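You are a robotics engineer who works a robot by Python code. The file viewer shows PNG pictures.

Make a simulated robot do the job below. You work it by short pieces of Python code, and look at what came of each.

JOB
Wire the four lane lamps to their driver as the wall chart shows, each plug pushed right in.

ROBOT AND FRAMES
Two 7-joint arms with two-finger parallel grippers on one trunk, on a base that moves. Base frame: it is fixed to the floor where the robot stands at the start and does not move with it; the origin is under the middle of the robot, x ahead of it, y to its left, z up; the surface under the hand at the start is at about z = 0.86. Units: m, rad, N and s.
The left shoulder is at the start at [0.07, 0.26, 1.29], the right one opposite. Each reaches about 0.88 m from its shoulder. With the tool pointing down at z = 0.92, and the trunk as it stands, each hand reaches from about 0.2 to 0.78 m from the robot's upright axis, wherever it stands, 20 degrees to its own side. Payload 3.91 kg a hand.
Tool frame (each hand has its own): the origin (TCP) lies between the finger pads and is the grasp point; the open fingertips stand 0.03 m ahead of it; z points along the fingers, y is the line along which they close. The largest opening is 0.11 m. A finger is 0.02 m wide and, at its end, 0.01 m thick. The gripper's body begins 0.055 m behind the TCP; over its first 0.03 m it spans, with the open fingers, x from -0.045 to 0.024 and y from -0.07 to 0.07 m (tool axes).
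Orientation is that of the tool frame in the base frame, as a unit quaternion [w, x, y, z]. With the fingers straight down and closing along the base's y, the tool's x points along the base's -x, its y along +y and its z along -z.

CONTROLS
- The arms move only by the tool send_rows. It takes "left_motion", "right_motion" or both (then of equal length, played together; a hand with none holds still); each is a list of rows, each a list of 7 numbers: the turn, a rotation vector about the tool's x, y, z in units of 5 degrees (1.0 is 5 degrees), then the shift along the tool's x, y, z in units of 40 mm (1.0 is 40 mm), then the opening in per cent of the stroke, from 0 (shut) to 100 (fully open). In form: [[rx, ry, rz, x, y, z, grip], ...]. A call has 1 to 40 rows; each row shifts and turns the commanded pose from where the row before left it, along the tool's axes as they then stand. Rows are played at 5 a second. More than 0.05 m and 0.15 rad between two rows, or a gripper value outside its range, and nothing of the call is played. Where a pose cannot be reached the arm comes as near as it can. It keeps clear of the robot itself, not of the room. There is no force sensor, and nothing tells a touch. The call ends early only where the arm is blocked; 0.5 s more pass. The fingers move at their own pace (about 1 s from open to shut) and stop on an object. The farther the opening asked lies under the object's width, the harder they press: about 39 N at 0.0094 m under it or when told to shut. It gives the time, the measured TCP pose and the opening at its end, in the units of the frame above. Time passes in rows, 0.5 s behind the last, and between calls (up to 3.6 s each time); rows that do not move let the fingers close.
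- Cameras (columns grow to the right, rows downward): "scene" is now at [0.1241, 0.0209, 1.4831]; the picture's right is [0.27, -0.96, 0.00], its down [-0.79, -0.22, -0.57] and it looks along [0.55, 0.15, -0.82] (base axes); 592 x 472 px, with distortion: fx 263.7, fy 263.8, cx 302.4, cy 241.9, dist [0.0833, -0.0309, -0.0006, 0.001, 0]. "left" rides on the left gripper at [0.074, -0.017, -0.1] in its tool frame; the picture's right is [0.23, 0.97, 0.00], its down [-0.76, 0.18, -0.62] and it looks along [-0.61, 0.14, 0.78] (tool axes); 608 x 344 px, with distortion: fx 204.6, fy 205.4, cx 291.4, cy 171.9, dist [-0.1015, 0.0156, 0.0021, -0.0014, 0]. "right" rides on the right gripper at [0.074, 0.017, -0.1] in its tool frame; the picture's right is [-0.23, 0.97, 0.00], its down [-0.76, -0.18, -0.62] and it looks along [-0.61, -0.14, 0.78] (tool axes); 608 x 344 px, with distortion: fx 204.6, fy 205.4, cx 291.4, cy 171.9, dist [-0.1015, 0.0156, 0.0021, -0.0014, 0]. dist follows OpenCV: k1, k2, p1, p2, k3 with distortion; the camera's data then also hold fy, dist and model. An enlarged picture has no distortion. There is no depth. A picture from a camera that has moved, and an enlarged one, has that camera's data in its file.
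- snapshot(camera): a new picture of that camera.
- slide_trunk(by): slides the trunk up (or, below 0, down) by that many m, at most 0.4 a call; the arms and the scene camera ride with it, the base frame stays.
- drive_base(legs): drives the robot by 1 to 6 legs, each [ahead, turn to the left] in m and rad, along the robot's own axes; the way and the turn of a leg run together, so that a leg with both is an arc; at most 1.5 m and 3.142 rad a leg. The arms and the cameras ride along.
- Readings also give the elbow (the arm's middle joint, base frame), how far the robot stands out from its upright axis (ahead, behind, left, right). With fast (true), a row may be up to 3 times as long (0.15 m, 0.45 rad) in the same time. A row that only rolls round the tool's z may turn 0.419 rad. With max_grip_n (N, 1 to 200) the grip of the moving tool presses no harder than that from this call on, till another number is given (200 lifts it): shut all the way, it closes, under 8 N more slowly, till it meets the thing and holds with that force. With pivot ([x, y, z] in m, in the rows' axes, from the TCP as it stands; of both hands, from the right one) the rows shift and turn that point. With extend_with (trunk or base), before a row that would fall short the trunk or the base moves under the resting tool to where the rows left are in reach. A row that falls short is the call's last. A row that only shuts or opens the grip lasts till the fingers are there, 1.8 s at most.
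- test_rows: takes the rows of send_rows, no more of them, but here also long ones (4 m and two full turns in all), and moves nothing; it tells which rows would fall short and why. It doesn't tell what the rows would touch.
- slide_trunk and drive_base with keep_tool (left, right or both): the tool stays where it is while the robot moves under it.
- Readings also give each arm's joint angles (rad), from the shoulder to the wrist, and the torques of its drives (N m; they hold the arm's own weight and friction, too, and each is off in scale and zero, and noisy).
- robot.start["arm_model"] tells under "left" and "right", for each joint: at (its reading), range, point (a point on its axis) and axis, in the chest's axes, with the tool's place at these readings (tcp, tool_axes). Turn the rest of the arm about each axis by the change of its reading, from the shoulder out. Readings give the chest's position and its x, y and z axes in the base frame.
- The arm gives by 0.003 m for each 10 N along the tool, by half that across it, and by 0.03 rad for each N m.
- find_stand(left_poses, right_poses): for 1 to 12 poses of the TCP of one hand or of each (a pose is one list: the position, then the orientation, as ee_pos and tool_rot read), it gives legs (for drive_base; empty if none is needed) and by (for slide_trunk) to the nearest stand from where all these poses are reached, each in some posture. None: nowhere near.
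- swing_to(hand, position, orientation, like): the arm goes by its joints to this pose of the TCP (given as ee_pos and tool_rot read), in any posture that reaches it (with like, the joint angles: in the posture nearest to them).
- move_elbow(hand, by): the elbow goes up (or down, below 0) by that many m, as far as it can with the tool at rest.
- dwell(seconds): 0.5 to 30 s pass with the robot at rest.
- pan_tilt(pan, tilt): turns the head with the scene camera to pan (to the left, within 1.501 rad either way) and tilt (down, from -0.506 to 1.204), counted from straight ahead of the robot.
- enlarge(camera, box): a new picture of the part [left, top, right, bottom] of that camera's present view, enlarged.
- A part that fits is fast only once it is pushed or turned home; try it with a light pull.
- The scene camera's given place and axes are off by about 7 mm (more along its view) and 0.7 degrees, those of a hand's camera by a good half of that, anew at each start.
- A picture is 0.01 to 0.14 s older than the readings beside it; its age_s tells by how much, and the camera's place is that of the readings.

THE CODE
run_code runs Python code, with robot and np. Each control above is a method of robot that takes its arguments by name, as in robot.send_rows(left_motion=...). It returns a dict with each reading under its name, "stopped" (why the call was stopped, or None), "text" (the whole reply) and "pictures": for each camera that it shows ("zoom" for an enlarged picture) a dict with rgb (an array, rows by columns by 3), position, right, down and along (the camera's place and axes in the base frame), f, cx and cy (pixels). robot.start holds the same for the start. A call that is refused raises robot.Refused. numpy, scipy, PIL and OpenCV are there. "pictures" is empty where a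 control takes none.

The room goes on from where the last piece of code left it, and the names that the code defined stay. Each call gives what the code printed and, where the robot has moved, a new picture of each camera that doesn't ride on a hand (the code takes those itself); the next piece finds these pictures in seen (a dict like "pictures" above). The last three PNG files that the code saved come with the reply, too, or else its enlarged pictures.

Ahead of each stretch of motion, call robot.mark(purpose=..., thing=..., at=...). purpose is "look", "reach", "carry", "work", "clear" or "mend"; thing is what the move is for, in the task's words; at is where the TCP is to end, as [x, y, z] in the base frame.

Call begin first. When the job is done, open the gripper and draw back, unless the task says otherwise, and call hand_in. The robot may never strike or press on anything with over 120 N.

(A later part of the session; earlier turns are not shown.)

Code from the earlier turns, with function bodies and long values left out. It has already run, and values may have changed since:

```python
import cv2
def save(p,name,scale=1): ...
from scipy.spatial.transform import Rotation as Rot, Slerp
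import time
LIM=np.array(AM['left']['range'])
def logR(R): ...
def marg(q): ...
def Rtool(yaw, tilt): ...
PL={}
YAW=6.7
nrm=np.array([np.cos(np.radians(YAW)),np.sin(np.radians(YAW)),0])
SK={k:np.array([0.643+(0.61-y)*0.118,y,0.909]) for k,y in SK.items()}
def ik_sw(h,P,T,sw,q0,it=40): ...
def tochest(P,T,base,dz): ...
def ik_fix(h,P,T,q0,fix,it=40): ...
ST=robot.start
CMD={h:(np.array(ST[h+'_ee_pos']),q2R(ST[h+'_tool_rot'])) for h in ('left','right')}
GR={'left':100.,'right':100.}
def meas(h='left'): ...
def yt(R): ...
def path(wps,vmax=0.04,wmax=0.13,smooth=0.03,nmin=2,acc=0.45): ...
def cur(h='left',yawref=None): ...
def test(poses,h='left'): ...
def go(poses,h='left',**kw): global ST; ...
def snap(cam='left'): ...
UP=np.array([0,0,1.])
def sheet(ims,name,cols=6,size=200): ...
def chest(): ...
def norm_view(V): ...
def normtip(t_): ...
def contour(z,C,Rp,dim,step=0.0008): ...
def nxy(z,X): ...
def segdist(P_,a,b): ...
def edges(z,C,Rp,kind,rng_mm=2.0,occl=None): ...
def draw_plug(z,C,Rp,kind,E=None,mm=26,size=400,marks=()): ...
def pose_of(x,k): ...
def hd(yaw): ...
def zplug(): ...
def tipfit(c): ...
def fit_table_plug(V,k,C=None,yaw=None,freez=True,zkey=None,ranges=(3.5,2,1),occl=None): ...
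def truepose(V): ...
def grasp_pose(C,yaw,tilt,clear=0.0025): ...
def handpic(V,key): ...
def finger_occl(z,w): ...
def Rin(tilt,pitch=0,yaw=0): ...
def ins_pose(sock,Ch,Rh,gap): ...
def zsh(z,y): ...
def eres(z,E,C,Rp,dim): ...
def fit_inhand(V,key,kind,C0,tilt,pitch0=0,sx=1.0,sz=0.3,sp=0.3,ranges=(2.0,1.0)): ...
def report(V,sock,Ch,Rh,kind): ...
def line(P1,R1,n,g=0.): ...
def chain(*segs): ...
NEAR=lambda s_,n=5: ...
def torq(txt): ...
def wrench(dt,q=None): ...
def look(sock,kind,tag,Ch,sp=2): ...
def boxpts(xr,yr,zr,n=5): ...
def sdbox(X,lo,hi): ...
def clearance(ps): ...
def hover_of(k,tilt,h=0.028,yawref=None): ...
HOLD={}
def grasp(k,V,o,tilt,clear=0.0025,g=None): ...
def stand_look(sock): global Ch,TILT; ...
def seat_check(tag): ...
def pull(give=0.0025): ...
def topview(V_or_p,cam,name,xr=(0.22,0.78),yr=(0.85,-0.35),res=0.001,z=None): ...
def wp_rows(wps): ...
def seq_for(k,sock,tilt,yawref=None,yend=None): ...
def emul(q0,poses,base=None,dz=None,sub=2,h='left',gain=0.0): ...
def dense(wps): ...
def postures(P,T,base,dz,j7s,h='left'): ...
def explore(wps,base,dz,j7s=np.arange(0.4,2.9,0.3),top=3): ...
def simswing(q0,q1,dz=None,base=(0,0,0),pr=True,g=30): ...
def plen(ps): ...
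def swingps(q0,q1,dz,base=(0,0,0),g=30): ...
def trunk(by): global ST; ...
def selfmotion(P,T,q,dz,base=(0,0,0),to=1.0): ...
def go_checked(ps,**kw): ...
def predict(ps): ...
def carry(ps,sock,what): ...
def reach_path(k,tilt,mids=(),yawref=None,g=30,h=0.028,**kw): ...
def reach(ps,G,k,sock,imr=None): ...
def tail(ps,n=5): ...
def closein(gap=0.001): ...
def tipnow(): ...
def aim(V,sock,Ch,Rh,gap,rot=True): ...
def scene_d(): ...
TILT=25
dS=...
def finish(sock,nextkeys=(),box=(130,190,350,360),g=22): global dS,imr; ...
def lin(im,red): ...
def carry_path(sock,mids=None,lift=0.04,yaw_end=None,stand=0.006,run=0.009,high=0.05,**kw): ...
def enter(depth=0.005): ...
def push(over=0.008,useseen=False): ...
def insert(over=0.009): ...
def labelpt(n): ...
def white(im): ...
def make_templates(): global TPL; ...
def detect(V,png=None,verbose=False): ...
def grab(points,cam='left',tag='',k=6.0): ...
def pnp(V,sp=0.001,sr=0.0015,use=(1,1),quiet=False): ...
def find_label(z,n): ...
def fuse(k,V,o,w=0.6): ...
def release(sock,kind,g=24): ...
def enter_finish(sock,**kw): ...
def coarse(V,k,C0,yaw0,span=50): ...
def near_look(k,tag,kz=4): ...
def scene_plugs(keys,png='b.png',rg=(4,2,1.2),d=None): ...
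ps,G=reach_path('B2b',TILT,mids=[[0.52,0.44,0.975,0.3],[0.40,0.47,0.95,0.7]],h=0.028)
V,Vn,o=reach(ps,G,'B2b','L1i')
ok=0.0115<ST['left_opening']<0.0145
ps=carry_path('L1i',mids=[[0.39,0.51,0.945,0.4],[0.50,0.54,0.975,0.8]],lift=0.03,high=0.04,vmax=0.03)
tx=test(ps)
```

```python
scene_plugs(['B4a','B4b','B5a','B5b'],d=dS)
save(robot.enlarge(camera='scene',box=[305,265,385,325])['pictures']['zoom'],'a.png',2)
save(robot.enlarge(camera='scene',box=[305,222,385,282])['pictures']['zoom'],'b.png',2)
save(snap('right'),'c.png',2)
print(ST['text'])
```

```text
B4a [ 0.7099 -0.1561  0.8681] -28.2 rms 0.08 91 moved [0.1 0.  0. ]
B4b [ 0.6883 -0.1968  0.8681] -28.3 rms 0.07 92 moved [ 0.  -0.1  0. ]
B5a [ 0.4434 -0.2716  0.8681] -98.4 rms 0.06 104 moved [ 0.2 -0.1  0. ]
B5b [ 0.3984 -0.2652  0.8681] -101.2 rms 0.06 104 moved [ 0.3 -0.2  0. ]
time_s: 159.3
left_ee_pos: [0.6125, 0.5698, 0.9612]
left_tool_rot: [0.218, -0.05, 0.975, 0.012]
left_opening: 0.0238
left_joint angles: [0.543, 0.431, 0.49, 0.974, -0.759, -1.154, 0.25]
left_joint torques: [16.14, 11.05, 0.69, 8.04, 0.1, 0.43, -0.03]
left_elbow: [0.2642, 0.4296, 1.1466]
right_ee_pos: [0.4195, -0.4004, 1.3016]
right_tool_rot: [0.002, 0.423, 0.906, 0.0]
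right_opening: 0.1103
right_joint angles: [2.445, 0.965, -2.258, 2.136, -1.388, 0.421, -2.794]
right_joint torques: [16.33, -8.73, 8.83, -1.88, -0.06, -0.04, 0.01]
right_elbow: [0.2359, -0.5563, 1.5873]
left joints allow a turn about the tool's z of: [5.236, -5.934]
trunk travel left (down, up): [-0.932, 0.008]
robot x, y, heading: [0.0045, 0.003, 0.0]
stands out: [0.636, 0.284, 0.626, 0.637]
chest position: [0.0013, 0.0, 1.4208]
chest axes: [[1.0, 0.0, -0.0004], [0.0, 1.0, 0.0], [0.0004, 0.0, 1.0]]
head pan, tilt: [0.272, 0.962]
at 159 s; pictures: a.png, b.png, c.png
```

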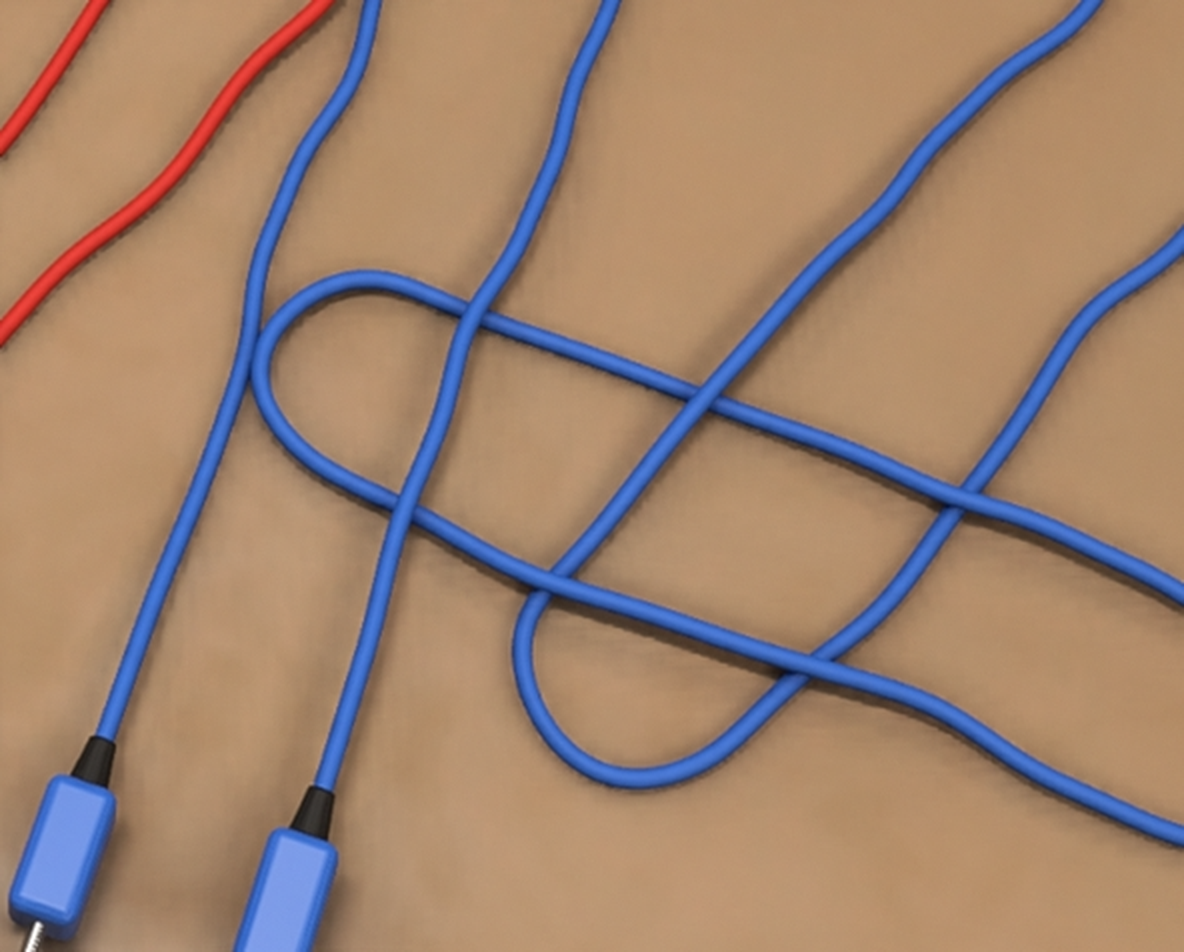

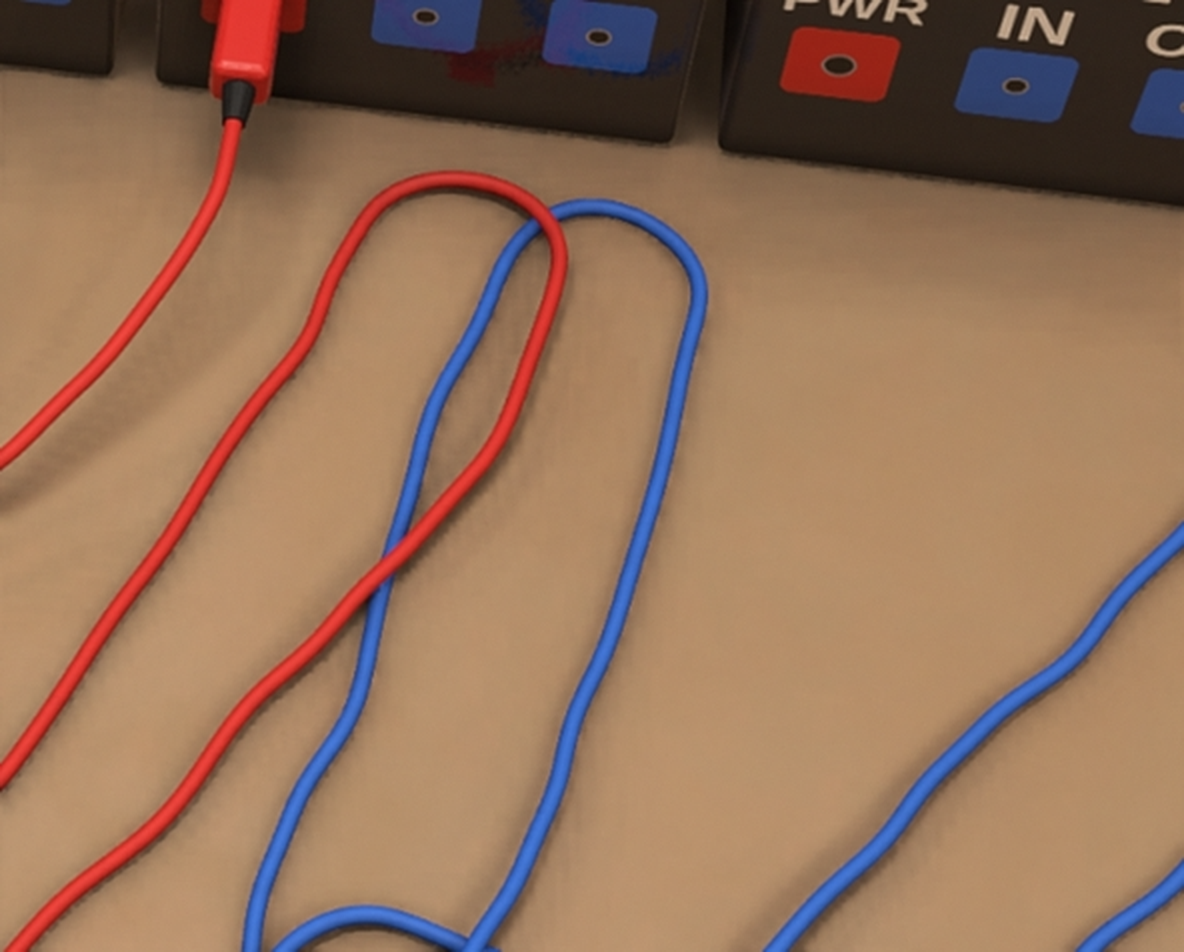

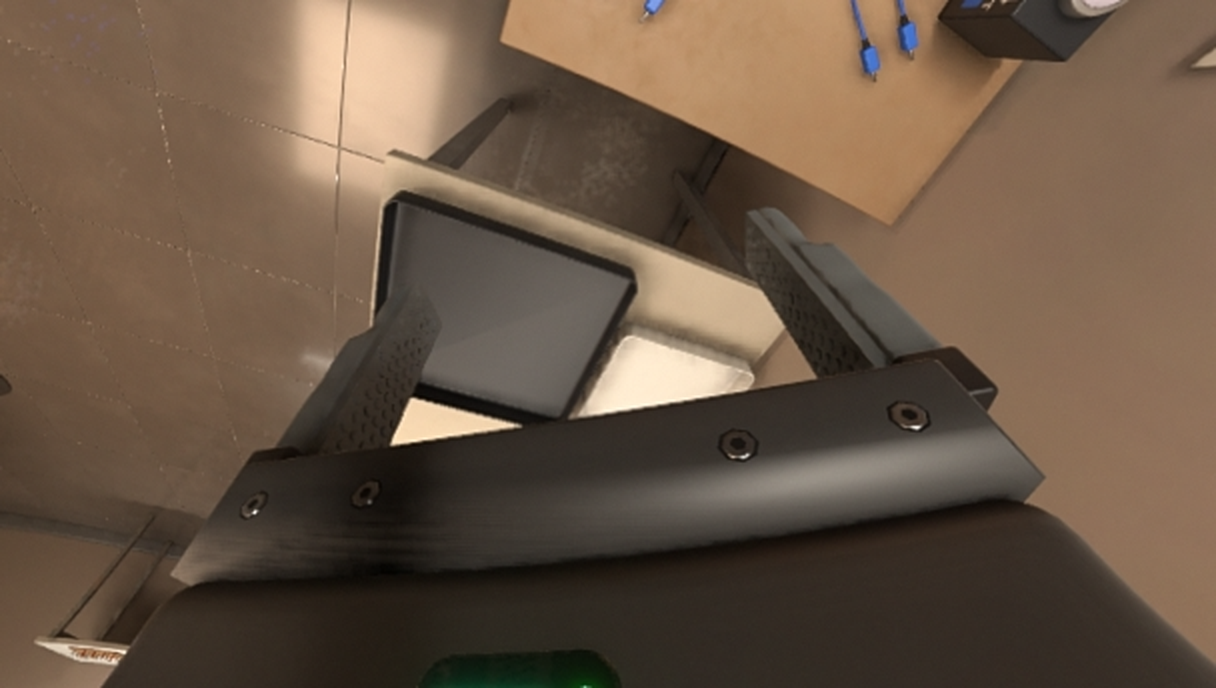

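```python
def seq2(k,sock,tilt,yaw,mid=None,lift=0.06):
    H,yw,G=hover_of(k,tilt,yawref=yaw);Chn=Rtool(yw,tilt).T@(PL[k][0]-G);Pi,Ri=ins_pose(sock,Chn,Rin(tilt),0.0)
    return [[*(H+UP*0.01),yw,tilt,30],[*G,yw,tilt,30],[*(G+UP*lift),yw,tilt,30]]+([mid] if mid else [])+[[*(Pi-nrm*0.05+UP*0.05),YAW,tilt,30],[*(Pi-nrm*0.025),YAW,tilt,30],[*(Pi+nrm*0.009),YAW,tilt,30],[*(Pi+UP*0.035-nrm*0.012),YAW,tilt,30]]
for tl in(12,15,20):
    for s_ in('C','L1o','L4p','L4i'):
        Pi,Ri=ins_pose(s_,np.array([-0.002,0,0.0295]),Rin(tl),0.0);print(tl,s_,clearance([(Pi,Ri,12)]))
t=time.time()
print('CW from here');explore(seq2('R4a','C',13,150,lift=0.03),(0,0,0),0.135,j7s=np.arange(1.9,3.0,0.25),top=2)
for base,dz in(((0,0,-25),0.13),((0,0,-35),0.13),((0,0,-35),0.08)):
    print(base,dz,'R4');explore(seq2('R4a','C',18,-200)+seq2('R4b','L4p',18,-200),base,dz,j7s=np.arange(-1.2,0.7,0.4),top=2)
print(time.time()-t)
```

```text
12 C clear mm: body 16 fingers 6 body-table 117
12 L1o clear mm: body 4 fingers 6 body-table 117
12 L4p clear mm: body 4 fingers 6 body-table 117
12 L4i clear mm: body 5 fingers 6 body-table 117
15 C clear mm: body 17 fingers 6 body-table 115
15 L1o clear mm: body 8 fingers 6 body-table 115
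15 L4p clear mm: body 8 fingers 6 body-table 115
15 L4i clear mm: body 9 fingers 6 body-table 115
20 C clear mm: body 21 fingers 6 body-table 111
20 L1o clear mm: body 15 fingers 6 body-table 111
20 L4p clear mm: body 15 fingers 6 body-table 111
20 L4i clear mm: body 16 fingers 6 body-table 111
CW from here
(0, 0, -25) 0.13 R4
(0, 0, -35) 0.13 R4
(0, 0, -35) 0.08 R4
  q0 [ 1.25  1.09 -2.06  2.22 -1.13 -0.28 -0.4 ] err 0.0192 marg 0.00 j5 smin 0.095 elbow z min 1.22 end [ 1.08  0.71 -1.24  1.47 -1.47 -0.67  2.94]
  q0 [ 1.05  1.12 -1.78  2.22 -1.27 -0.29 -0.4 ] err 0.0192 marg 0.00 j5 smin 0.091 elbow z min 1.22 end [ 1.08  0.71 -1.24  1.47 -1.47 -0.67  2.94]
2.4391493797302246
at 159 s; pictures: none, as the robot has not moved
```

```python
SEEDS=([0.4,0.3,0,1.5,0,-1.4],[0.9,0.8,-1.1,1.5,-1,-0.7],[1.5,0.8,-1.8,1.8,-1,0],[1.0,1.2,-1.8,2.0,-1.0,-0.3],[0.5,1.3,-1.3,2.0,-1.2,-0.3],[0.2,0.5,0,1.6,0.8,-1.8],[1.8,1.0,-2.3,2.0,-0.8,0.4],[0.0,1.0,-0.4,2.0,-1.3,-1.0])
def postures(P,T,base,dz,j7s,h='left'):
    p,t=tochest(P,T,base,dz);res=[]
    for j in j7s:
        for s_ in SEEDS:
            q,e,pts=ik_fix(h,p,t,s_+[j],6,it=25)
            if e<1e-3 and marg(q)>0.02 and not any(np.abs(q-r_).max()<0.05 for r_ in res): res.append(q)
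    return res
def sm_scan(P,T,base,dz,seed):
    p,t=tochest(P,T,base,dz);out=[]
    for sw in(70,85,100,115,130,145):
        q,e,pts=ik_sw('left',p,t,np.radians(sw),seed);m=np.minimum(q-LIM[:,0],LIM[:,1]-q)
        out.append('%5.2f(j%d,%4.1f)'%(m.min(),m.argmin()+1,q[6]) if e<1e-3 else '      --      ')
    return ' '.join(out)
for base,dz in(((0,0,0),0.13),((0,0,-20),0.13),((0,0,-30),0.13),((0,0,-30),0.06)):
    print(base,dz)
    for k,yw in(('R4a',-208),('B3b',-185),('B4b',-28),('B5a',-98)):
        H,yw,G=hover_of(k,20,yawref=yw);print('%5s'%k,sm_scan(H,Rtool(yw,20),base,dz,[1.2,1.0,-1.8,1.9,-1,0,(yw+140)/57.]))
    for s_ in('L1o','C','L3o','L4o'):
        Pi,Ri=ins_pose(s_,np.array([-0.002,0,0.0295]),Rin(20),0.0);print('%5s'%s_,sm_scan(Pi,Ri,base,dz,[1.2,0.8,-1.6,1.4,-1,-0.3,2.3]))
```

```text
(0, 0, 0) 0.13
  R4a -0.32(j5,-0.9) -0.12(j5,-0.9)  0.08(j5,-0.8)  0.30(j5,-0.7)  0.17(j3,-0.6) -0.06(j3,-0.5)
  B3b -0.12(j5,-0.5)  0.06(j5,-0.4)  0.26(j5,-0.3)  0.32(j2,-0.2)  0.15(j3,-0.0) -0.06(j3, 0.1)
  B4b       --             --             --             --             --             --      
  B5a       --             --             --       -0.27(j2, 1.3) -0.26(j2, 1.5) -0.29(j2, 1.8)
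  L1o  0.56(j5, 1.2)  0.61(j5, 1.4)  0.69(j5, 1.6)  0.73(j3, 1.8)  0.41(j3, 2.1)  0.11(j3, 2.3)
    C  0.50(j5, 1.9)  0.54(j5, 2.1)  0.62(j5, 2.3)  0.52(j3, 2.5)  0.25(j3, 2.6) -0.01(j3, 2.8)
  L3o       --             --             --             --             --       -0.15(j3, 2.9)
  L4o       --             --             --             --             --             --      
(0, 0, -20) 0.13
  R4a -0.39(j5,-0.7) -0.15(j5,-0.7)  0.08(j5,-0.6)  0.32(j5,-0.6)  0.20(j3,-0.5) -0.07(j3,-0.4)
  B3b -0.14(j5,-0.2)  0.08(j5,-0.1)  0.31(j5,-0.0)  0.41(j3, 0.1)  0.16(j3, 0.1) -0.07(j3, 0.2)
  B4b       --             --             --             --        0.15(j2, 2.4) -0.08(j3, 2.7)
  B5a  0.37(j2, 1.0)  0.36(j2, 1.2)  0.33(j2, 1.4)  0.27(j2, 1.6)  0.15(j3, 1.8) -0.07(j3, 1.9)
  L1o  0.48(j5, 1.3)  0.58(j5, 1.4)  0.70(j5, 1.6)  0.85(j5, 1.8)  0.79(j3, 2.0)  0.22(j3, 2.2)
    C  0.38(j5, 2.0)  0.47(j5, 2.2)  0.59(j5, 2.4)  0.47(j7, 2.5)  0.29(j3, 2.7) -0.02(j3, 2.9)
  L3o  0.38(j5, 2.3)  0.42(j5, 2.5)  0.31(j7, 2.7)  0.14(j7, 2.9) -0.04(j7, 3.0) -0.21(j7, 3.2)
  L4o  0.35(j4, 2.2)  0.27(j4, 2.3)  0.25(j4, 2.5)  0.26(j2, 2.7)  0.05(j7, 3.0) -0.19(j7, 3.2)
(0, 0, -30) 0.13
  R4a -0.44(j5,-0.6) -0.19(j5,-0.6)  0.05(j5,-0.6)  0.30(j5,-0.5)  0.27(j3,-0.5) -0.04(j3,-0.4)
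  B3b -0.16(j5,-0.1)  0.07(j5,-0.0)  0.31(j5, 0.0)  0.46(j3, 0.1)  0.17(j3, 0.2) -0.08(j3, 0.2)
  B4b  0.55(j5, 1.8)  0.57(j5, 2.0)  0.59(j2, 2.2)  0.49(j3, 2.4)  0.23(j3, 2.6) -0.02(j3, 2.8)
  B5a  0.43(j5, 1.2)  0.57(j5, 1.3)  0.56(j2, 1.5)  0.41(j3, 1.6)  0.17(j3, 1.8) -0.05(j3, 2.0)
  L1o  0.47(j5, 1.2)  0.57(j5, 1.4)  0.66(j1, 1.6)  0.64(j1, 1.7)  0.76(j1, 1.9)  0.91(j7, 2.1)
    C  0.34(j5, 2.1)  0.46(j5, 2.2)  0.59(j5, 2.4)  0.50(j7, 2.5)  0.35(j7, 2.7) -0.03(j3, 2.8)
  L3o  0.28(j5, 2.5)  0.36(j5, 2.6)  0.22(j7, 2.8)  0.06(j7, 2.9) -0.10(j7, 3.1) -0.26(j7, 3.3)
  L4o  0.40(j5, 2.4)  0.39(j7, 2.6)  0.21(j7, 2.8)  0.03(j7, 3.0) -0.15(j7, 3.2) -0.34(j7, 3.3)
(0, 0, -30) 0.06
  R4a -0.53(j5,-0.4) -0.27(j5,-0.4) -0.02(j5,-0.4)  0.24(j5,-0.4)  0.16(j3,-0.4) -0.14(j3,-0.3)
  B3b -0.26(j5, 0.2) -0.00(j5, 0.2)  0.25(j5, 0.2)  0.42(j4, 0.3)  0.16(j3, 0.3) -0.09(j3, 0.3)
  B4b  0.33(j5, 2.0)  0.40(j5, 2.2)  0.49(j5, 2.4)  0.46(j7, 2.5)  0.24(j3, 2.7) -0.01(j3, 2.9)
  B5a  0.25(j5, 1.4)  0.42(j5, 1.5)  0.60(j2, 1.6)  0.45(j3, 1.8)  0.22(j3, 1.9) -0.00(j3, 2.0)
  L1o  0.29(j5, 1.4)  0.43(j5, 1.5)  0.33(j1, 1.7)  0.06(j1, 1.8)  0.35(j3, 2.0) -1.59(j3, 2.2)
    C  0.06(j5, 2.4)  0.24(j5, 2.4)  0.42(j5, 2.5)  0.35(j7, 2.7)  0.11(j3, 2.8) -0.23(j3, 2.9)
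  L3o  0.01(j5, 2.7)  0.15(j5, 2.8)  0.05(j7, 2.9) -0.06(j7, 3.1) -0.19(j7, 3.2) -0.32(j7, 3.3)
  L4o  0.14(j5, 2.7)  0.21(j7, 2.8)  0.07(j7, 2.9) -0.08(j7, 3.1) -0.24(j7, 3.2) -0.40(j7, 3.4)
at 159 s; pictures: none, as the robot has not moved
```

```python
TILT=20;BASE=(0,0,-25);DZ=0.1304
H,yw,G=hover_of('R4a',TILT,yawref=-208);Hh=H+UP*0.07;T=Rtool(yw,TILT)
for sw in(108,118):
    p_,t_=tochest(Hh,T,BASE,DZ);qs,e,pts=ik_sw('left',p_,t_,np.radians(sw),[1.2,1.0,-1.8,1.9,-1,0,-0.6]);print(sw,qs,e,marg(qs))
    wps=[[*Hh,yw,TILT,30]]+seq2('R4a','C',TILT,-208)+seq2('R4b','L4p',TILT,-200)+seq2('B3a','L1o',TILT,-185)+seq2('B3b','L3i',TILT,-185)
    q=qs;out=[]
    for a,b in zip(wps[:-1],wps[1:]):
        o_,w,m,sm=emul(q,dense([a,b]),BASE,DZ);q=o_[-1,:7];out.append('%.2f(j%d)%s'%(m.min(),m.argmin()+1,'!' if w>1e-3 else ''))
    print(' '.join(out),q.round(2))
_=simswing(ST['left_joint angles'],qs,DZ)
```

```text
108 [ 1.2661  0.8777 -1.8946  2.1196 -1.3261 -0.1324 -0.4029] 1.0127827769013453e-05 0.1399388054985855
0.15(j5) 0.25(j5) 0.20(j5) 0.21(j5) 0.37(j7) 0.52(j7) 0.48(j7) 0.34(j5) 0.35(j5) 0.30(j5) 0.06(j7) 0.09(j7) 0.31(j7) 0.26(j7) 0.27(j7) 0.47(j3) 0.45(j5) 0.46(j5) 0.46(j3) 0.46(j3) 0.47(j3) 0.39(j3) 0.37(j3) 0.37(j3) 0.00(j7) 0.02(j7) 0.21(j7) 0.17(j7) [ 1.23  0.67 -1.72  1.46 -1.07 -0.56  2.83]
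118 [ 1.4234  0.8281 -2.1457  2.1277 -1.1552 -0.1084 -0.3864] 1.8874830256929724e-05 0.31088496429913204
0.32(j5) 0.38(j3) 0.37(j5) 0.30(j7) 0.32(j7) 0.45(j7) 0.41(j7) 0.33(j3) 0.31(j3) 0.32(j3) 0.00(j7) 0.02(j7) 0.22(j7) 0.18(j7) 0.19(j7) 0.29(j3) 0.29(j3) 0.31(j3) 0.22(j3) 0.22(j3) 0.23(j3) 0.17(j3) 0.17(j3) 0.17(j3) 0.00(j7) 0.02(j7) 0.21(j7) 0.17(j7) [ 1.23  0.67 -1.72  1.46 -1.07 -0.56  2.83]
   [0.6121 0.5702 0.962 ] [ 6. 25.  0.] [0.2677 0.4312 1.1459] clear mm: body 57 fingers 22 body-table 135
   [0.6839 0.5277 1.0447] [-11.  34.  14.] [0.2913 0.4377 1.169 ] clear mm: body 92 fingers 24 body-table 189
   [0.7303 0.4598 1.1129] [-28.  40.  28.] [0.311  0.4438 1.1924] clear mm: body 120 fingers 75 body-table 240
   [0.7479 0.3785 1.1563] [-50.  39.  41.] [0.3268 0.4499 1.2159] clear mm: body 157 fingers 135 body-table 274
   [0.7369 0.2985 1.1694] [-78.  27.  49.] [0.3388 0.4566 1.2389] clear mm: body 172 fingers 152 body-table 284
   [0.7004 0.234  1.1534] [-110.    3.   48.] [0.3472 0.4643 1.2614] clear mm: body 173 fingers 137 body-table 275
   [0.643  0.1962 1.1157] [-135.  -11.   40.] [0.3522 0.4731 1.2831] clear mm: body 173 fingers 112 body-table 246
   [0.5692 0.1907 1.0677] [-152.  -11.   28.] [0.3538 0.4833 1.3043] clear mm: body 181 fingers 131 body-table 214
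   [0.4833 0.2167 1.0232] [-164.   -4.   17.] [0.3522 0.4948 1.3248] clear mm: body 182 fingers 194 body-table 191
   [0.3889 0.2674 0.9946] [-175.    6.    7.] [0.3474 0.5075 1.3446] clear mm: body 212 fingers 287 body-table 177
   [0.2898 0.3316 0.991 ] [177.  20.  -0.] [0.3394 0.5211 1.3639] clear mm: body 270 fingers 362 body-table 173
clear mm: body 57 fingers -7 body-table 135
at 159 s; pictures: none, as the robot has not moved
```

```python
q0=np.array(ST['left_joint angles']);w0=cur();Rz=Rot.from_euler('z',25,degrees=True).as_matrix();Hp=Rz@(H+UP*0.05)
def trial(wps,q=None,base=(0,0,0),pr=True,dz=None):
    q=q0 if q is None else q;ps=path(wps,vmax=0.02,wmax=0.07,smooth=0.04);o_,w,m,sm=emul(q,ps,base,DZ if dz is None else dz)
    jump=np.abs(np.diff(o_[:,:7],axis=0)).max()
    if pr: print('err %.4f marg %.2f j%d smin %.3f jump %.2f'%(w,m.min(),m.argmin()+1,sm,jump),o_[-1].round(2),clearance(ps))
    return o_,w,m
for mid in ([0.55,0.55,0.99,-30,25],[0.55,0.55,0.97,-50,35],[0.52,0.58,0.97,-60,30],[0.56,0.50,0.97,-40,40],[0.48,0.55,0.97,-80,25],[0.55,0.5,0.97,-20,45]):
    print(mid,end=' ');trial([w0,mid+[30],[*Hp,yw+25,TILT,30]])
```

```text
[0.55, 0.55, 0.99, -30, 25] err 0.1079 marg 0.00 j5 smin 0.045 jump 0.64 [-0.26 -0.1   0.25  2.07 -0.46 -2.01 -3.    1.05] clear mm: body 58 fingers 23 body-table 136
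[0.55, 0.55, 0.97, -50, 35] err 0.1919 marg 0.00 j4 smin 0.033 jump 0.50 [ 0.83  0.3  -0.    0.03 -1.47 -1.51 -2.03  1.2 ] clear mm: body 57 fingers 22 body-table 122
[0.52, 0.58, 0.97, -60, 30] err 0.1919 marg 0.00 j4 smin 0.006 jump 0.63 [ 0.83  0.3  -0.    0.03 -1.47 -1.51 -2.03  1.2 ] clear mm: body 57 fingers 23 body-table 133
[0.56, 0.5, 0.97, -40, 40] err 0.0002 marg 0.00 j5 smin 0.064 jump 0.20 [ 1.05  0.89 -1.63  2.05 -1.47 -0.2  -0.46  1.29] clear mm: body 58 fingers 22 body-table 111
[0.48, 0.55, 0.97, -80, 25] err 0.1886 marg 0.00 j5 smin 0.033 jump 1.42 [-0.25 -0.12  0.28  2.06 -0.5  -2.01 -3.    1.05] clear mm: body 57 fingers 23 body-table 135
[0.55, 0.5, 0.97, -20, 45] err 0.0002 marg 0.00 j5 smin 0.078 jump 0.12 [ 1.05  0.89 -1.63  2.05 -1.47 -0.2  -0.46  1.29] clear mm: body 59 fingers 24 body-table 100
at 159 s; pictures: none, as the robot has not moved
```

```python
for wps in ([w0,[0.56,0.52,0.975,-15,45,30],[0.50,0.47,0.975,-60,42,30],[0.38,0.39,0.98,-130,28,30],[*Hp,yw+25,TILT,30]],[w0,[0.55,0.5,0.97,-20,45,30],[*Hp,yw+25,TILT,30]]):
    trial(wps);ps=path(wps,smooth=0.05);print(len(ps),test(ps))
```

```text
err 0.0000 marg 0.00 j5 smin 0.068 jump 0.11 [ 1.05  0.89 -1.63  2.05 -1.47 -0.2  -0.46  1.29] clear mm: body 59 fingers 23 body-table 104
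29 every row is in reach
err 0.0002 marg 0.00 j5 smin 0.078 jump 0.12 [ 1.05  0.89 -1.63  2.05 -1.47 -0.2  -0.46  1.29] clear mm: body 59 fingers 24 body-table 100
29 every row is in reach
at 159 s; pictures: scene
```

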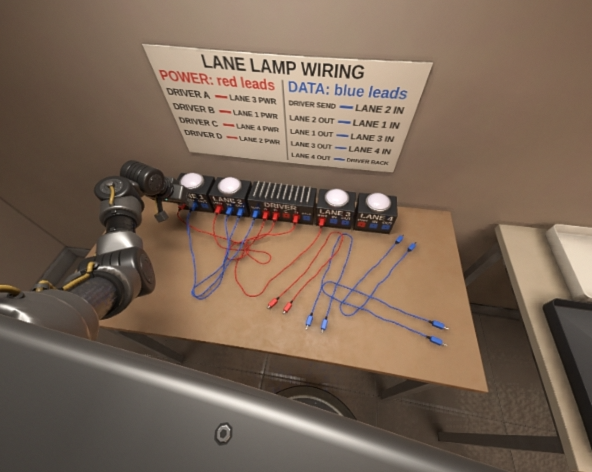

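```python
wps=[w0,[0.56,0.52,0.985,-15,45,30],[0.50,0.47,0.985,-60,42,30],[0.38,0.39,0.985,-130,28,30],[*Hp,yw+25,TILT,30]]
trial(wps);ps=path(wps,smooth=0.05);tx=test(ps);print(tx);assert tx.startswith('every')
robot.mark(purpose='reach',thing='red lead, plug for DRIVER C',at=[float(v) for v in G])
r_=go(ps);c0,Rc0=chest();print(r_['left_elbow'])
if r_['stopped'] is None:
    r_=robot.drive_base(legs=[[0.0,float(np.radians(-25))]]);ST=r_;print(r_['text'])
    c1,Rc1=chest();dR=Rot.from_euler('z',np.arctan2(Rc1[1,0],Rc1[0,0])-np.arctan2(Rc0[1,0],Rc0[0,0])).as_matrix()
    for h in CMD: CMD[h]=(dR@(CMD[h][0]-c0*[1,1,0])+c1*[1,1,0],dR@CMD[h][1])
    print((meas()[0]-CMD['left'][0])*1e3,np.degrees(logR(CMD['left'][1].T@meas()[1])))
    dS=scene_d();save(snap('left'),'l.png',2)
```

```text
err 0.0002 marg 0.00 j5 smin 0.070 jump 0.11 [ 1.05  0.89 -1.63  2.05 -1.47 -0.2  -0.46  1.29] clear mm: body 60 fingers 23 body-table 114
every row is in reach
t 165.5 stopped None P [0.2904 0.3345 0.9737] err mm (world) [0.6 2.9 2.7] rot err deg [-0.12  0.06  0.03] open 0.0329 q [ 1.23  0.87 -1.92  2.06 -1.28 -0.16 -0.45] chest z 1.4228
[0.3193, 0.5294, 1.3265]
time_s: 167.7
left_ee_pos: [0.4031, 0.1803, 0.9724]
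left_tool_rot: [-0.041, 0.954, -0.243, -0.168]
left_opening: 0.0329
left_joint angles: [1.23, 0.869, -1.913, 2.065, -1.285, -0.159, -0.456]
left_joint torques: [13.25, 3.42, 5.18, 3.3, -0.36, 0.34, 0.07]
left_elbow: [0.5136, 0.3476, 1.3262]
right_ee_pos: [0.2109, -0.5396, 1.3019]
right_tool_rot: [0.002, 0.609, 0.793, 0.0]
right_opening: 0.1103
right_joint angles: [2.442, 0.965, -2.257, 2.135, -1.386, 0.419, -2.793]
right_joint torques: [16.24, -8.48, 8.85, -2.04, -0.02, -0.05, -0.02]
right_elbow: [-0.0204, -0.604, 1.5915]
trunk travel left (down, up): [-0.933, 0.007]
robot x, y, heading: [-0.0016, -0.0003, -0.438]
stands out: [0.48, 0.284, 0.604, 0.638]
chest position: [-0.0008, -0.0011, 1.4233]
chest axes: [[0.9062, -0.4229, 0.0], [0.4229, 0.9062, 0.0008], [-0.0003, -0.0007, 1.0]]
head pan, tilt: [0.272, 0.962]
[-0.5089  3.8591  1.3689] [-0.1278  0.0748  0.2226]
pnp L1o back L3i L3o L4p L4i L4o #L1p #L1i #L1o #L2p #L2i #L2o #send #back #L3p #L3i #L3o #L4p #L4i #L4o d [ 1.42 -0.12 -1.05 -1.34 -1.8   2.1 ] rms 0.3
at 168 s; pictures: scene, l.png
```

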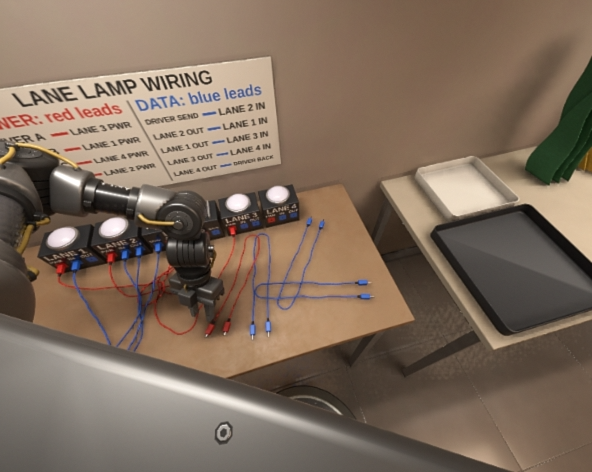

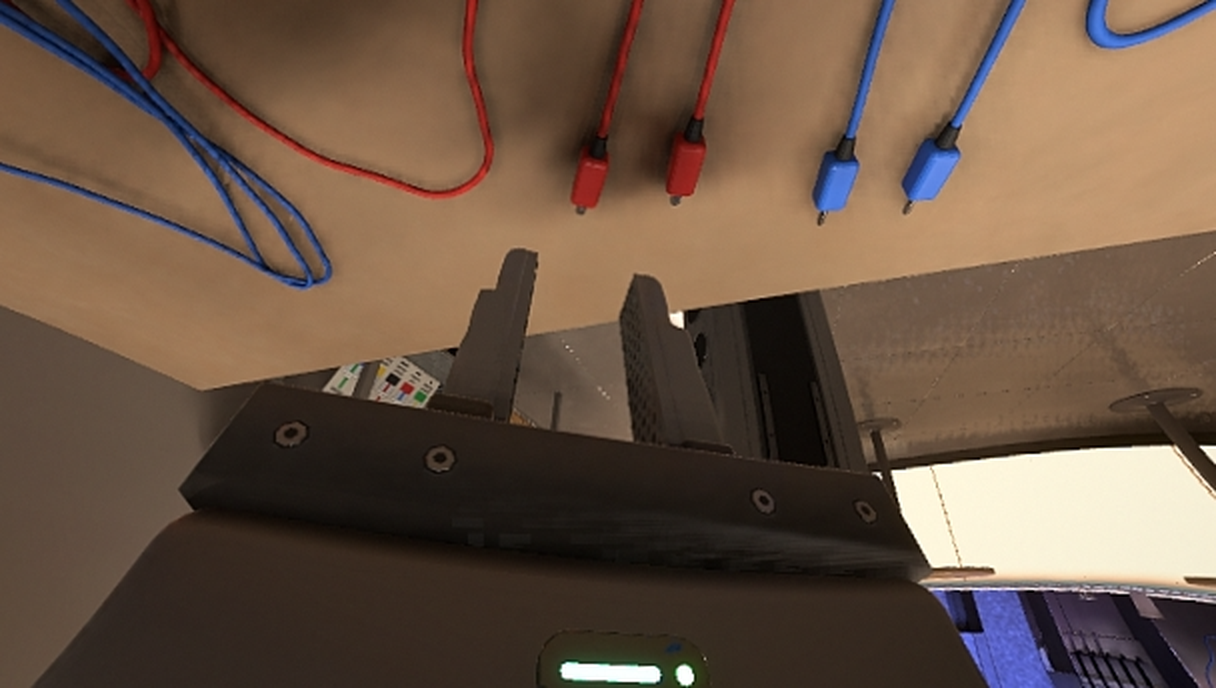

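```python
CMD['left']=(CMD['left'][0]+np.array([-0.0002,0.003,0.001]),CMD['left'][1])
scene_plugs(['R4a','R4b','B3a','B3b'],d=dS)
V,Vn,o=near_look('R4a','nearR4a',kz=5)
_path=path
def grasp(k,V,o,tilt,clear=0.0025,g=None,vmax=0.012,dyaw=0.0,back=0.0):
    C,yw=o[0].copy(),o[1];Pt,Rt=truepose(V);Pc,Rc=CMD['left'];w0=cur();yw=yw+dyaw;yw=yw+360*round((w0[3]-yw)/360)
    G=grasp_pose(C,yw,tilt,clear)-hd(yw)*back-(Pt-Pc);g=GR['left'] if g is None else g
    ps=path([w0,[*G,yw-(((yt(Rt)[0]-w0[3])+180)%360-180),tilt,g]],vmax=vmax);ps+=[(ps[-1][0],ps[-1][1],0.)]
    r_=go(ps)
    V2=grab(SK,'left','grip'+k);detect(V2);pnp(V2);P2,R2=truepose(V2)
    if V2['n']<3: P2=0.5*(P2+CMD['left'][0]+(Pt-Pc))
    C0=R2.T@(C-P2);print('C0',(C0*1e3).round(2));C0[1]=0
    Vg=grab({'p':C},'left','grip_pl',k=5)
    Ch,Rh,xh,im=fit_inhand(Vg,'p',k[0],C0,tilt,sz=0.3 if V2['n']>=3 else 0.5)
    HOLD.update(k=k,kind=k[0],Ch=Ch,tilt=tilt,im=im,Vg=Vg,pitch=0.);return im
assert o[2]<0.3 and abs(o[0][2]-zplug())<0.003
im=grasp('R4a',V,fuse('R4a',V,o,0.6),TILT,vmax=0.02);sheet([cv2.resize(o[3],(600,600)),im],'a.png',2,600)
OFF=np.array([0.0,0.0,0.0])
ps=carry_path('C',mids=[[0.44,0.19,0.99,0.3],[0.54,0.22,1.0,0.75]],lift=0.06,yawref=-208,high=0.055);tail(ps,6);tx=test(ps);print(len(ps),clearance(ps),tx);predict(ps)
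```

```text
R4a [0.3842 0.1883 0.8681] 152.1 rms 0.13 92 moved [0.  0.2 0. ]
R4b [0.382  0.1423 0.8681] 162.1 rms 0.1 90 moved [-0.1  0.1  0. ]
B3a [0.3602 0.0721 0.8681] 175.3 rms 0.32 89 moved [-0.1  0.   0. ]
B3b [0.3611 0.0291 0.8681] 175.4 rms 0.36 88 moved [-0.1  0.2 -0. ]
  poor fit, kept old
R4a free z [0.3836 0.1896 0.867 ] dz mm -1.17 151.41 rms 0.041 95 moved [-0.6  1.3 -1.2] -0.7
true-cmd [-0.51  0.56  0.86]
range seen-plane mm 1.45
t 169.9 stopped None P [0.3936 0.1836 0.8939] err mm (world) [-1.1  0.3  0.5] rot err deg [-0.3  -0.01  0.14] open 0.0126 q [ 1.08  0.8  -1.97  1.86 -1.13 -0.24 -0.6 ] chest z 1.4209
C0 [-1.72 -0.07 28.63]
in hand shift fwd/left/up mm, pitch, yaw [ 0.   -0.02  0.2   0.06 -0.02] med 0.095 n 48 C [-1.79 -0.02 28.44]
[(-48, -1, 59, -11), (-35, 0, 57, -3), (-24, 0, 42, 3), (-14, 0, 13, 5), (-9, 0, 0, 6), (-4, 0, 0, 6)]
34 clear mm: body 31 fingers 22 body-table 89 every row is in reach
emul err 0.0001 marg 0.27 j5 smin 0.100 elbow z 1.29 end [ 1.03  1.04 -1.66  1.59 -0.79 -0.56  2.5 ]
at 170 s; pictures: scene, b.png, a.png
```

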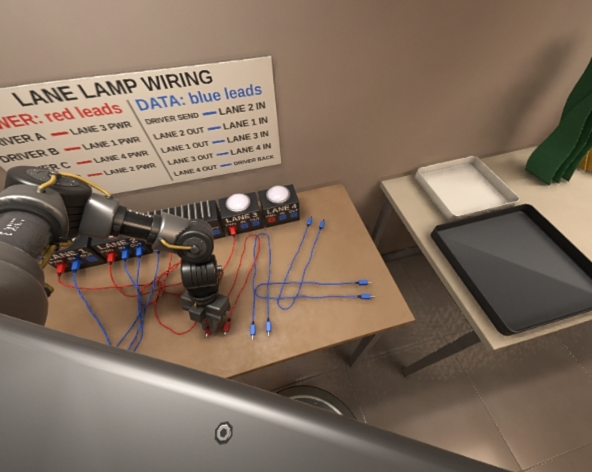

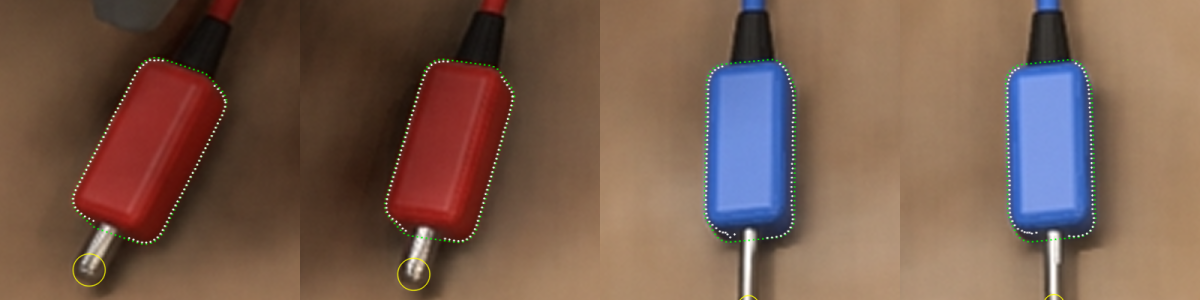

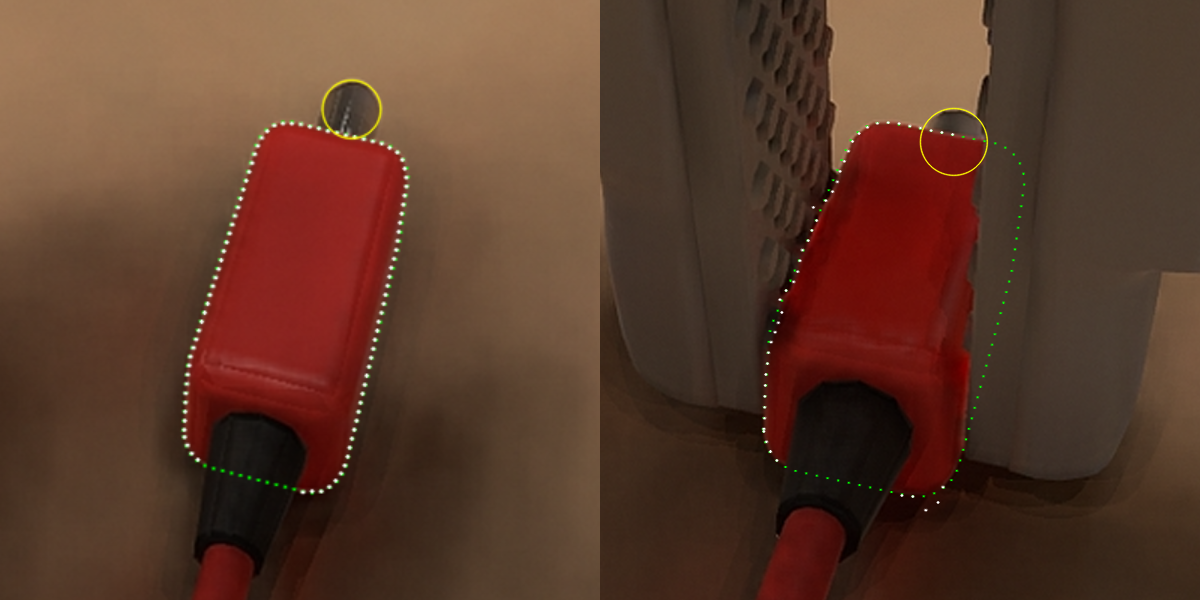

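```python
assert tx.startswith('every');carry(ps,'C','red');print(tipnow()*1e3)
```

```text
t 177.1 stopped None P [0.6481 0.2346 0.927 ] err mm (world) [-0.2  0.2 -0.4] rot err deg [0.2  0.52 0.09] open 0.0126 q [ 1.03  1.04 -1.66  1.58 -0.79 -0.55  2.49] chest z 1.4224
pnp back L3i L3o #L2p #L2i #L2o #send #A #D #back #L3p #L3i d [-0.03  1.1   0.53 -0.98  2.49 -0.73] rms 0.35
in hand shift fwd/left/up mm, pitch, yaw [-0.19 -0.06 -0.08 -1.1  -0.06] med 0.115 n 36 C [-1.58 -0.08 28.45]
tip (in,left,up) mm [-5.79  0.37  0.03] front [-15.79   0.38   0.29] yaw,pitch,roll [-0.06 -1.49 -0.15] true-cmd [0.59 0.52 0.81]
[-5.5942  0.4569  0.5637]
at 177 s; pictures: scene, a.png, l.png
```

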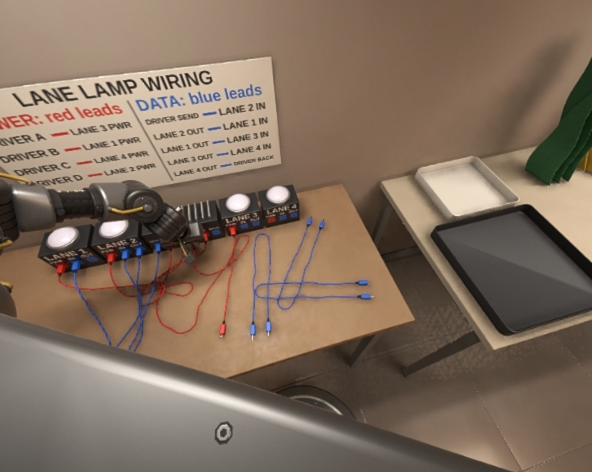

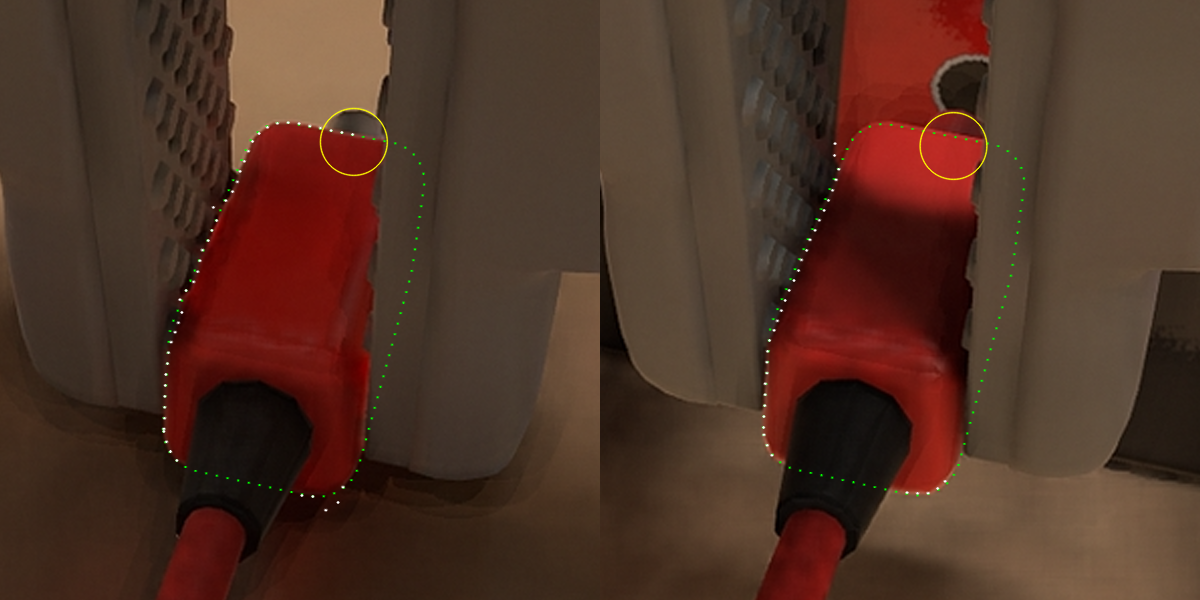

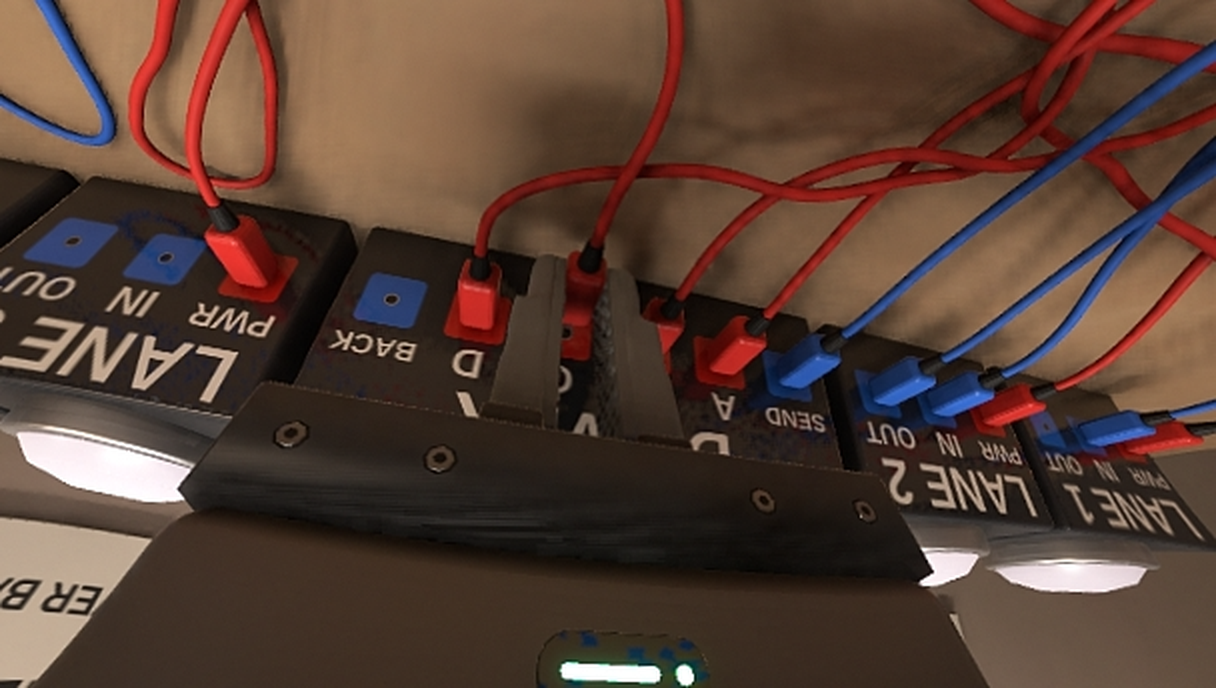

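```python
finish('C',nextkeys=('R4b',),box=(130,190,400,370),g=20)
```

```text
t 179.2 stopped None P [0.665  0.2362 0.9269] err mm (world) [-7.7 -0.2  0.2] rot err deg [0.4  1.23 0.16] open 0.0126 q [ 1.04  1.02 -1.65  1.49 -0.79 -0.49  2.44] chest z 1.4232
force [14.8  0.9  2. ]
pnp back L3i L3o #L2p #L2i #L2o #send #A #D #back #L3p #L3i d [ 0.49  0.04 -0.46 -0.3   0.54  0.57] rms 0.32
in hand shift fwd/left/up mm, pitch, yaw [-0.18 -0.06 -0.07 -0.14  0.01] med 0.087 n 36 C [-1.59 -0.08 28.45]
tip (in,left,up) mm [10.41 -0.01 -0.45] front [ 0.41  0.03 -0.26] yaw,pitch,roll [-0.26 -1.07 -0.21] true-cmd [-7.46  0.75  0.91]
depth (ray-corrected) -0.04 give -7.5
t 180.1 stopped None P [0.6645 0.236  0.9264] err mm (world) [ 2.2  0.6 -0.3] rot err deg [ 0.27  0.17 -0.18] open 0.0126 q [ 1.03  1.03 -1.65  1.52 -0.78 -0.53  2.46] chest z 1.422
force [-2.1 -1.8  1.3]
pnp back L3i L3o #L2p #L2i #L2o #send #A #D #back #L3p #L3i d [-0.1   0.14 -0.04 -0.52  2.04 -0.72] rms 0.31
in hand shift fwd/left/up mm, pitch, yaw [-0.13 -0.07 -0.08 -0.11 -0.  ] med 0.083 n 35 C [-1.64 -0.09 28.47]
tip (in,left,up) mm [10.44  0.02 -0.3 ] front [ 0.44 -0.01 -0.31] yaw,pitch,roll [ 0.14  0.04 -0.19] true-cmd [2.48 0.54 0.39]
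after pull 0.03 mm
t 181.7 stopped None P [0.6506 0.2341 0.9627] err mm (world) [ 0.2 -0.   1. ] rot err deg [ 0.19  0.06 -0.15] open 0.0217 q [ 1.07  1.08 -1.61  1.66 -0.89 -0.56  2.54] chest z 1.4229
pnp back L3i L3o #L2p #L2i #L2o #send #A #C #D #back #L3p #L3i #L3o d [-0.4   0.15  0.1  -0.41  0.08 -0.66] rms 0.32
pnp L1o back L3i L3o L4p L4i L4o #L1p #L1i #L1o #L2p #L2i #L2o #back #L3p #L3i #L3o #L4p #L4i #L4o d [ 1.32 -0.08 -1.32 -1.28 -1.63  2.08] rms 0.3
R4b [0.3773 0.1541 0.8681] 172.1 rms 0.09 88 moved [-4.7 11.8 -0. ]
at 182 s; pictures: scene, b.png, a.png, c.png
```

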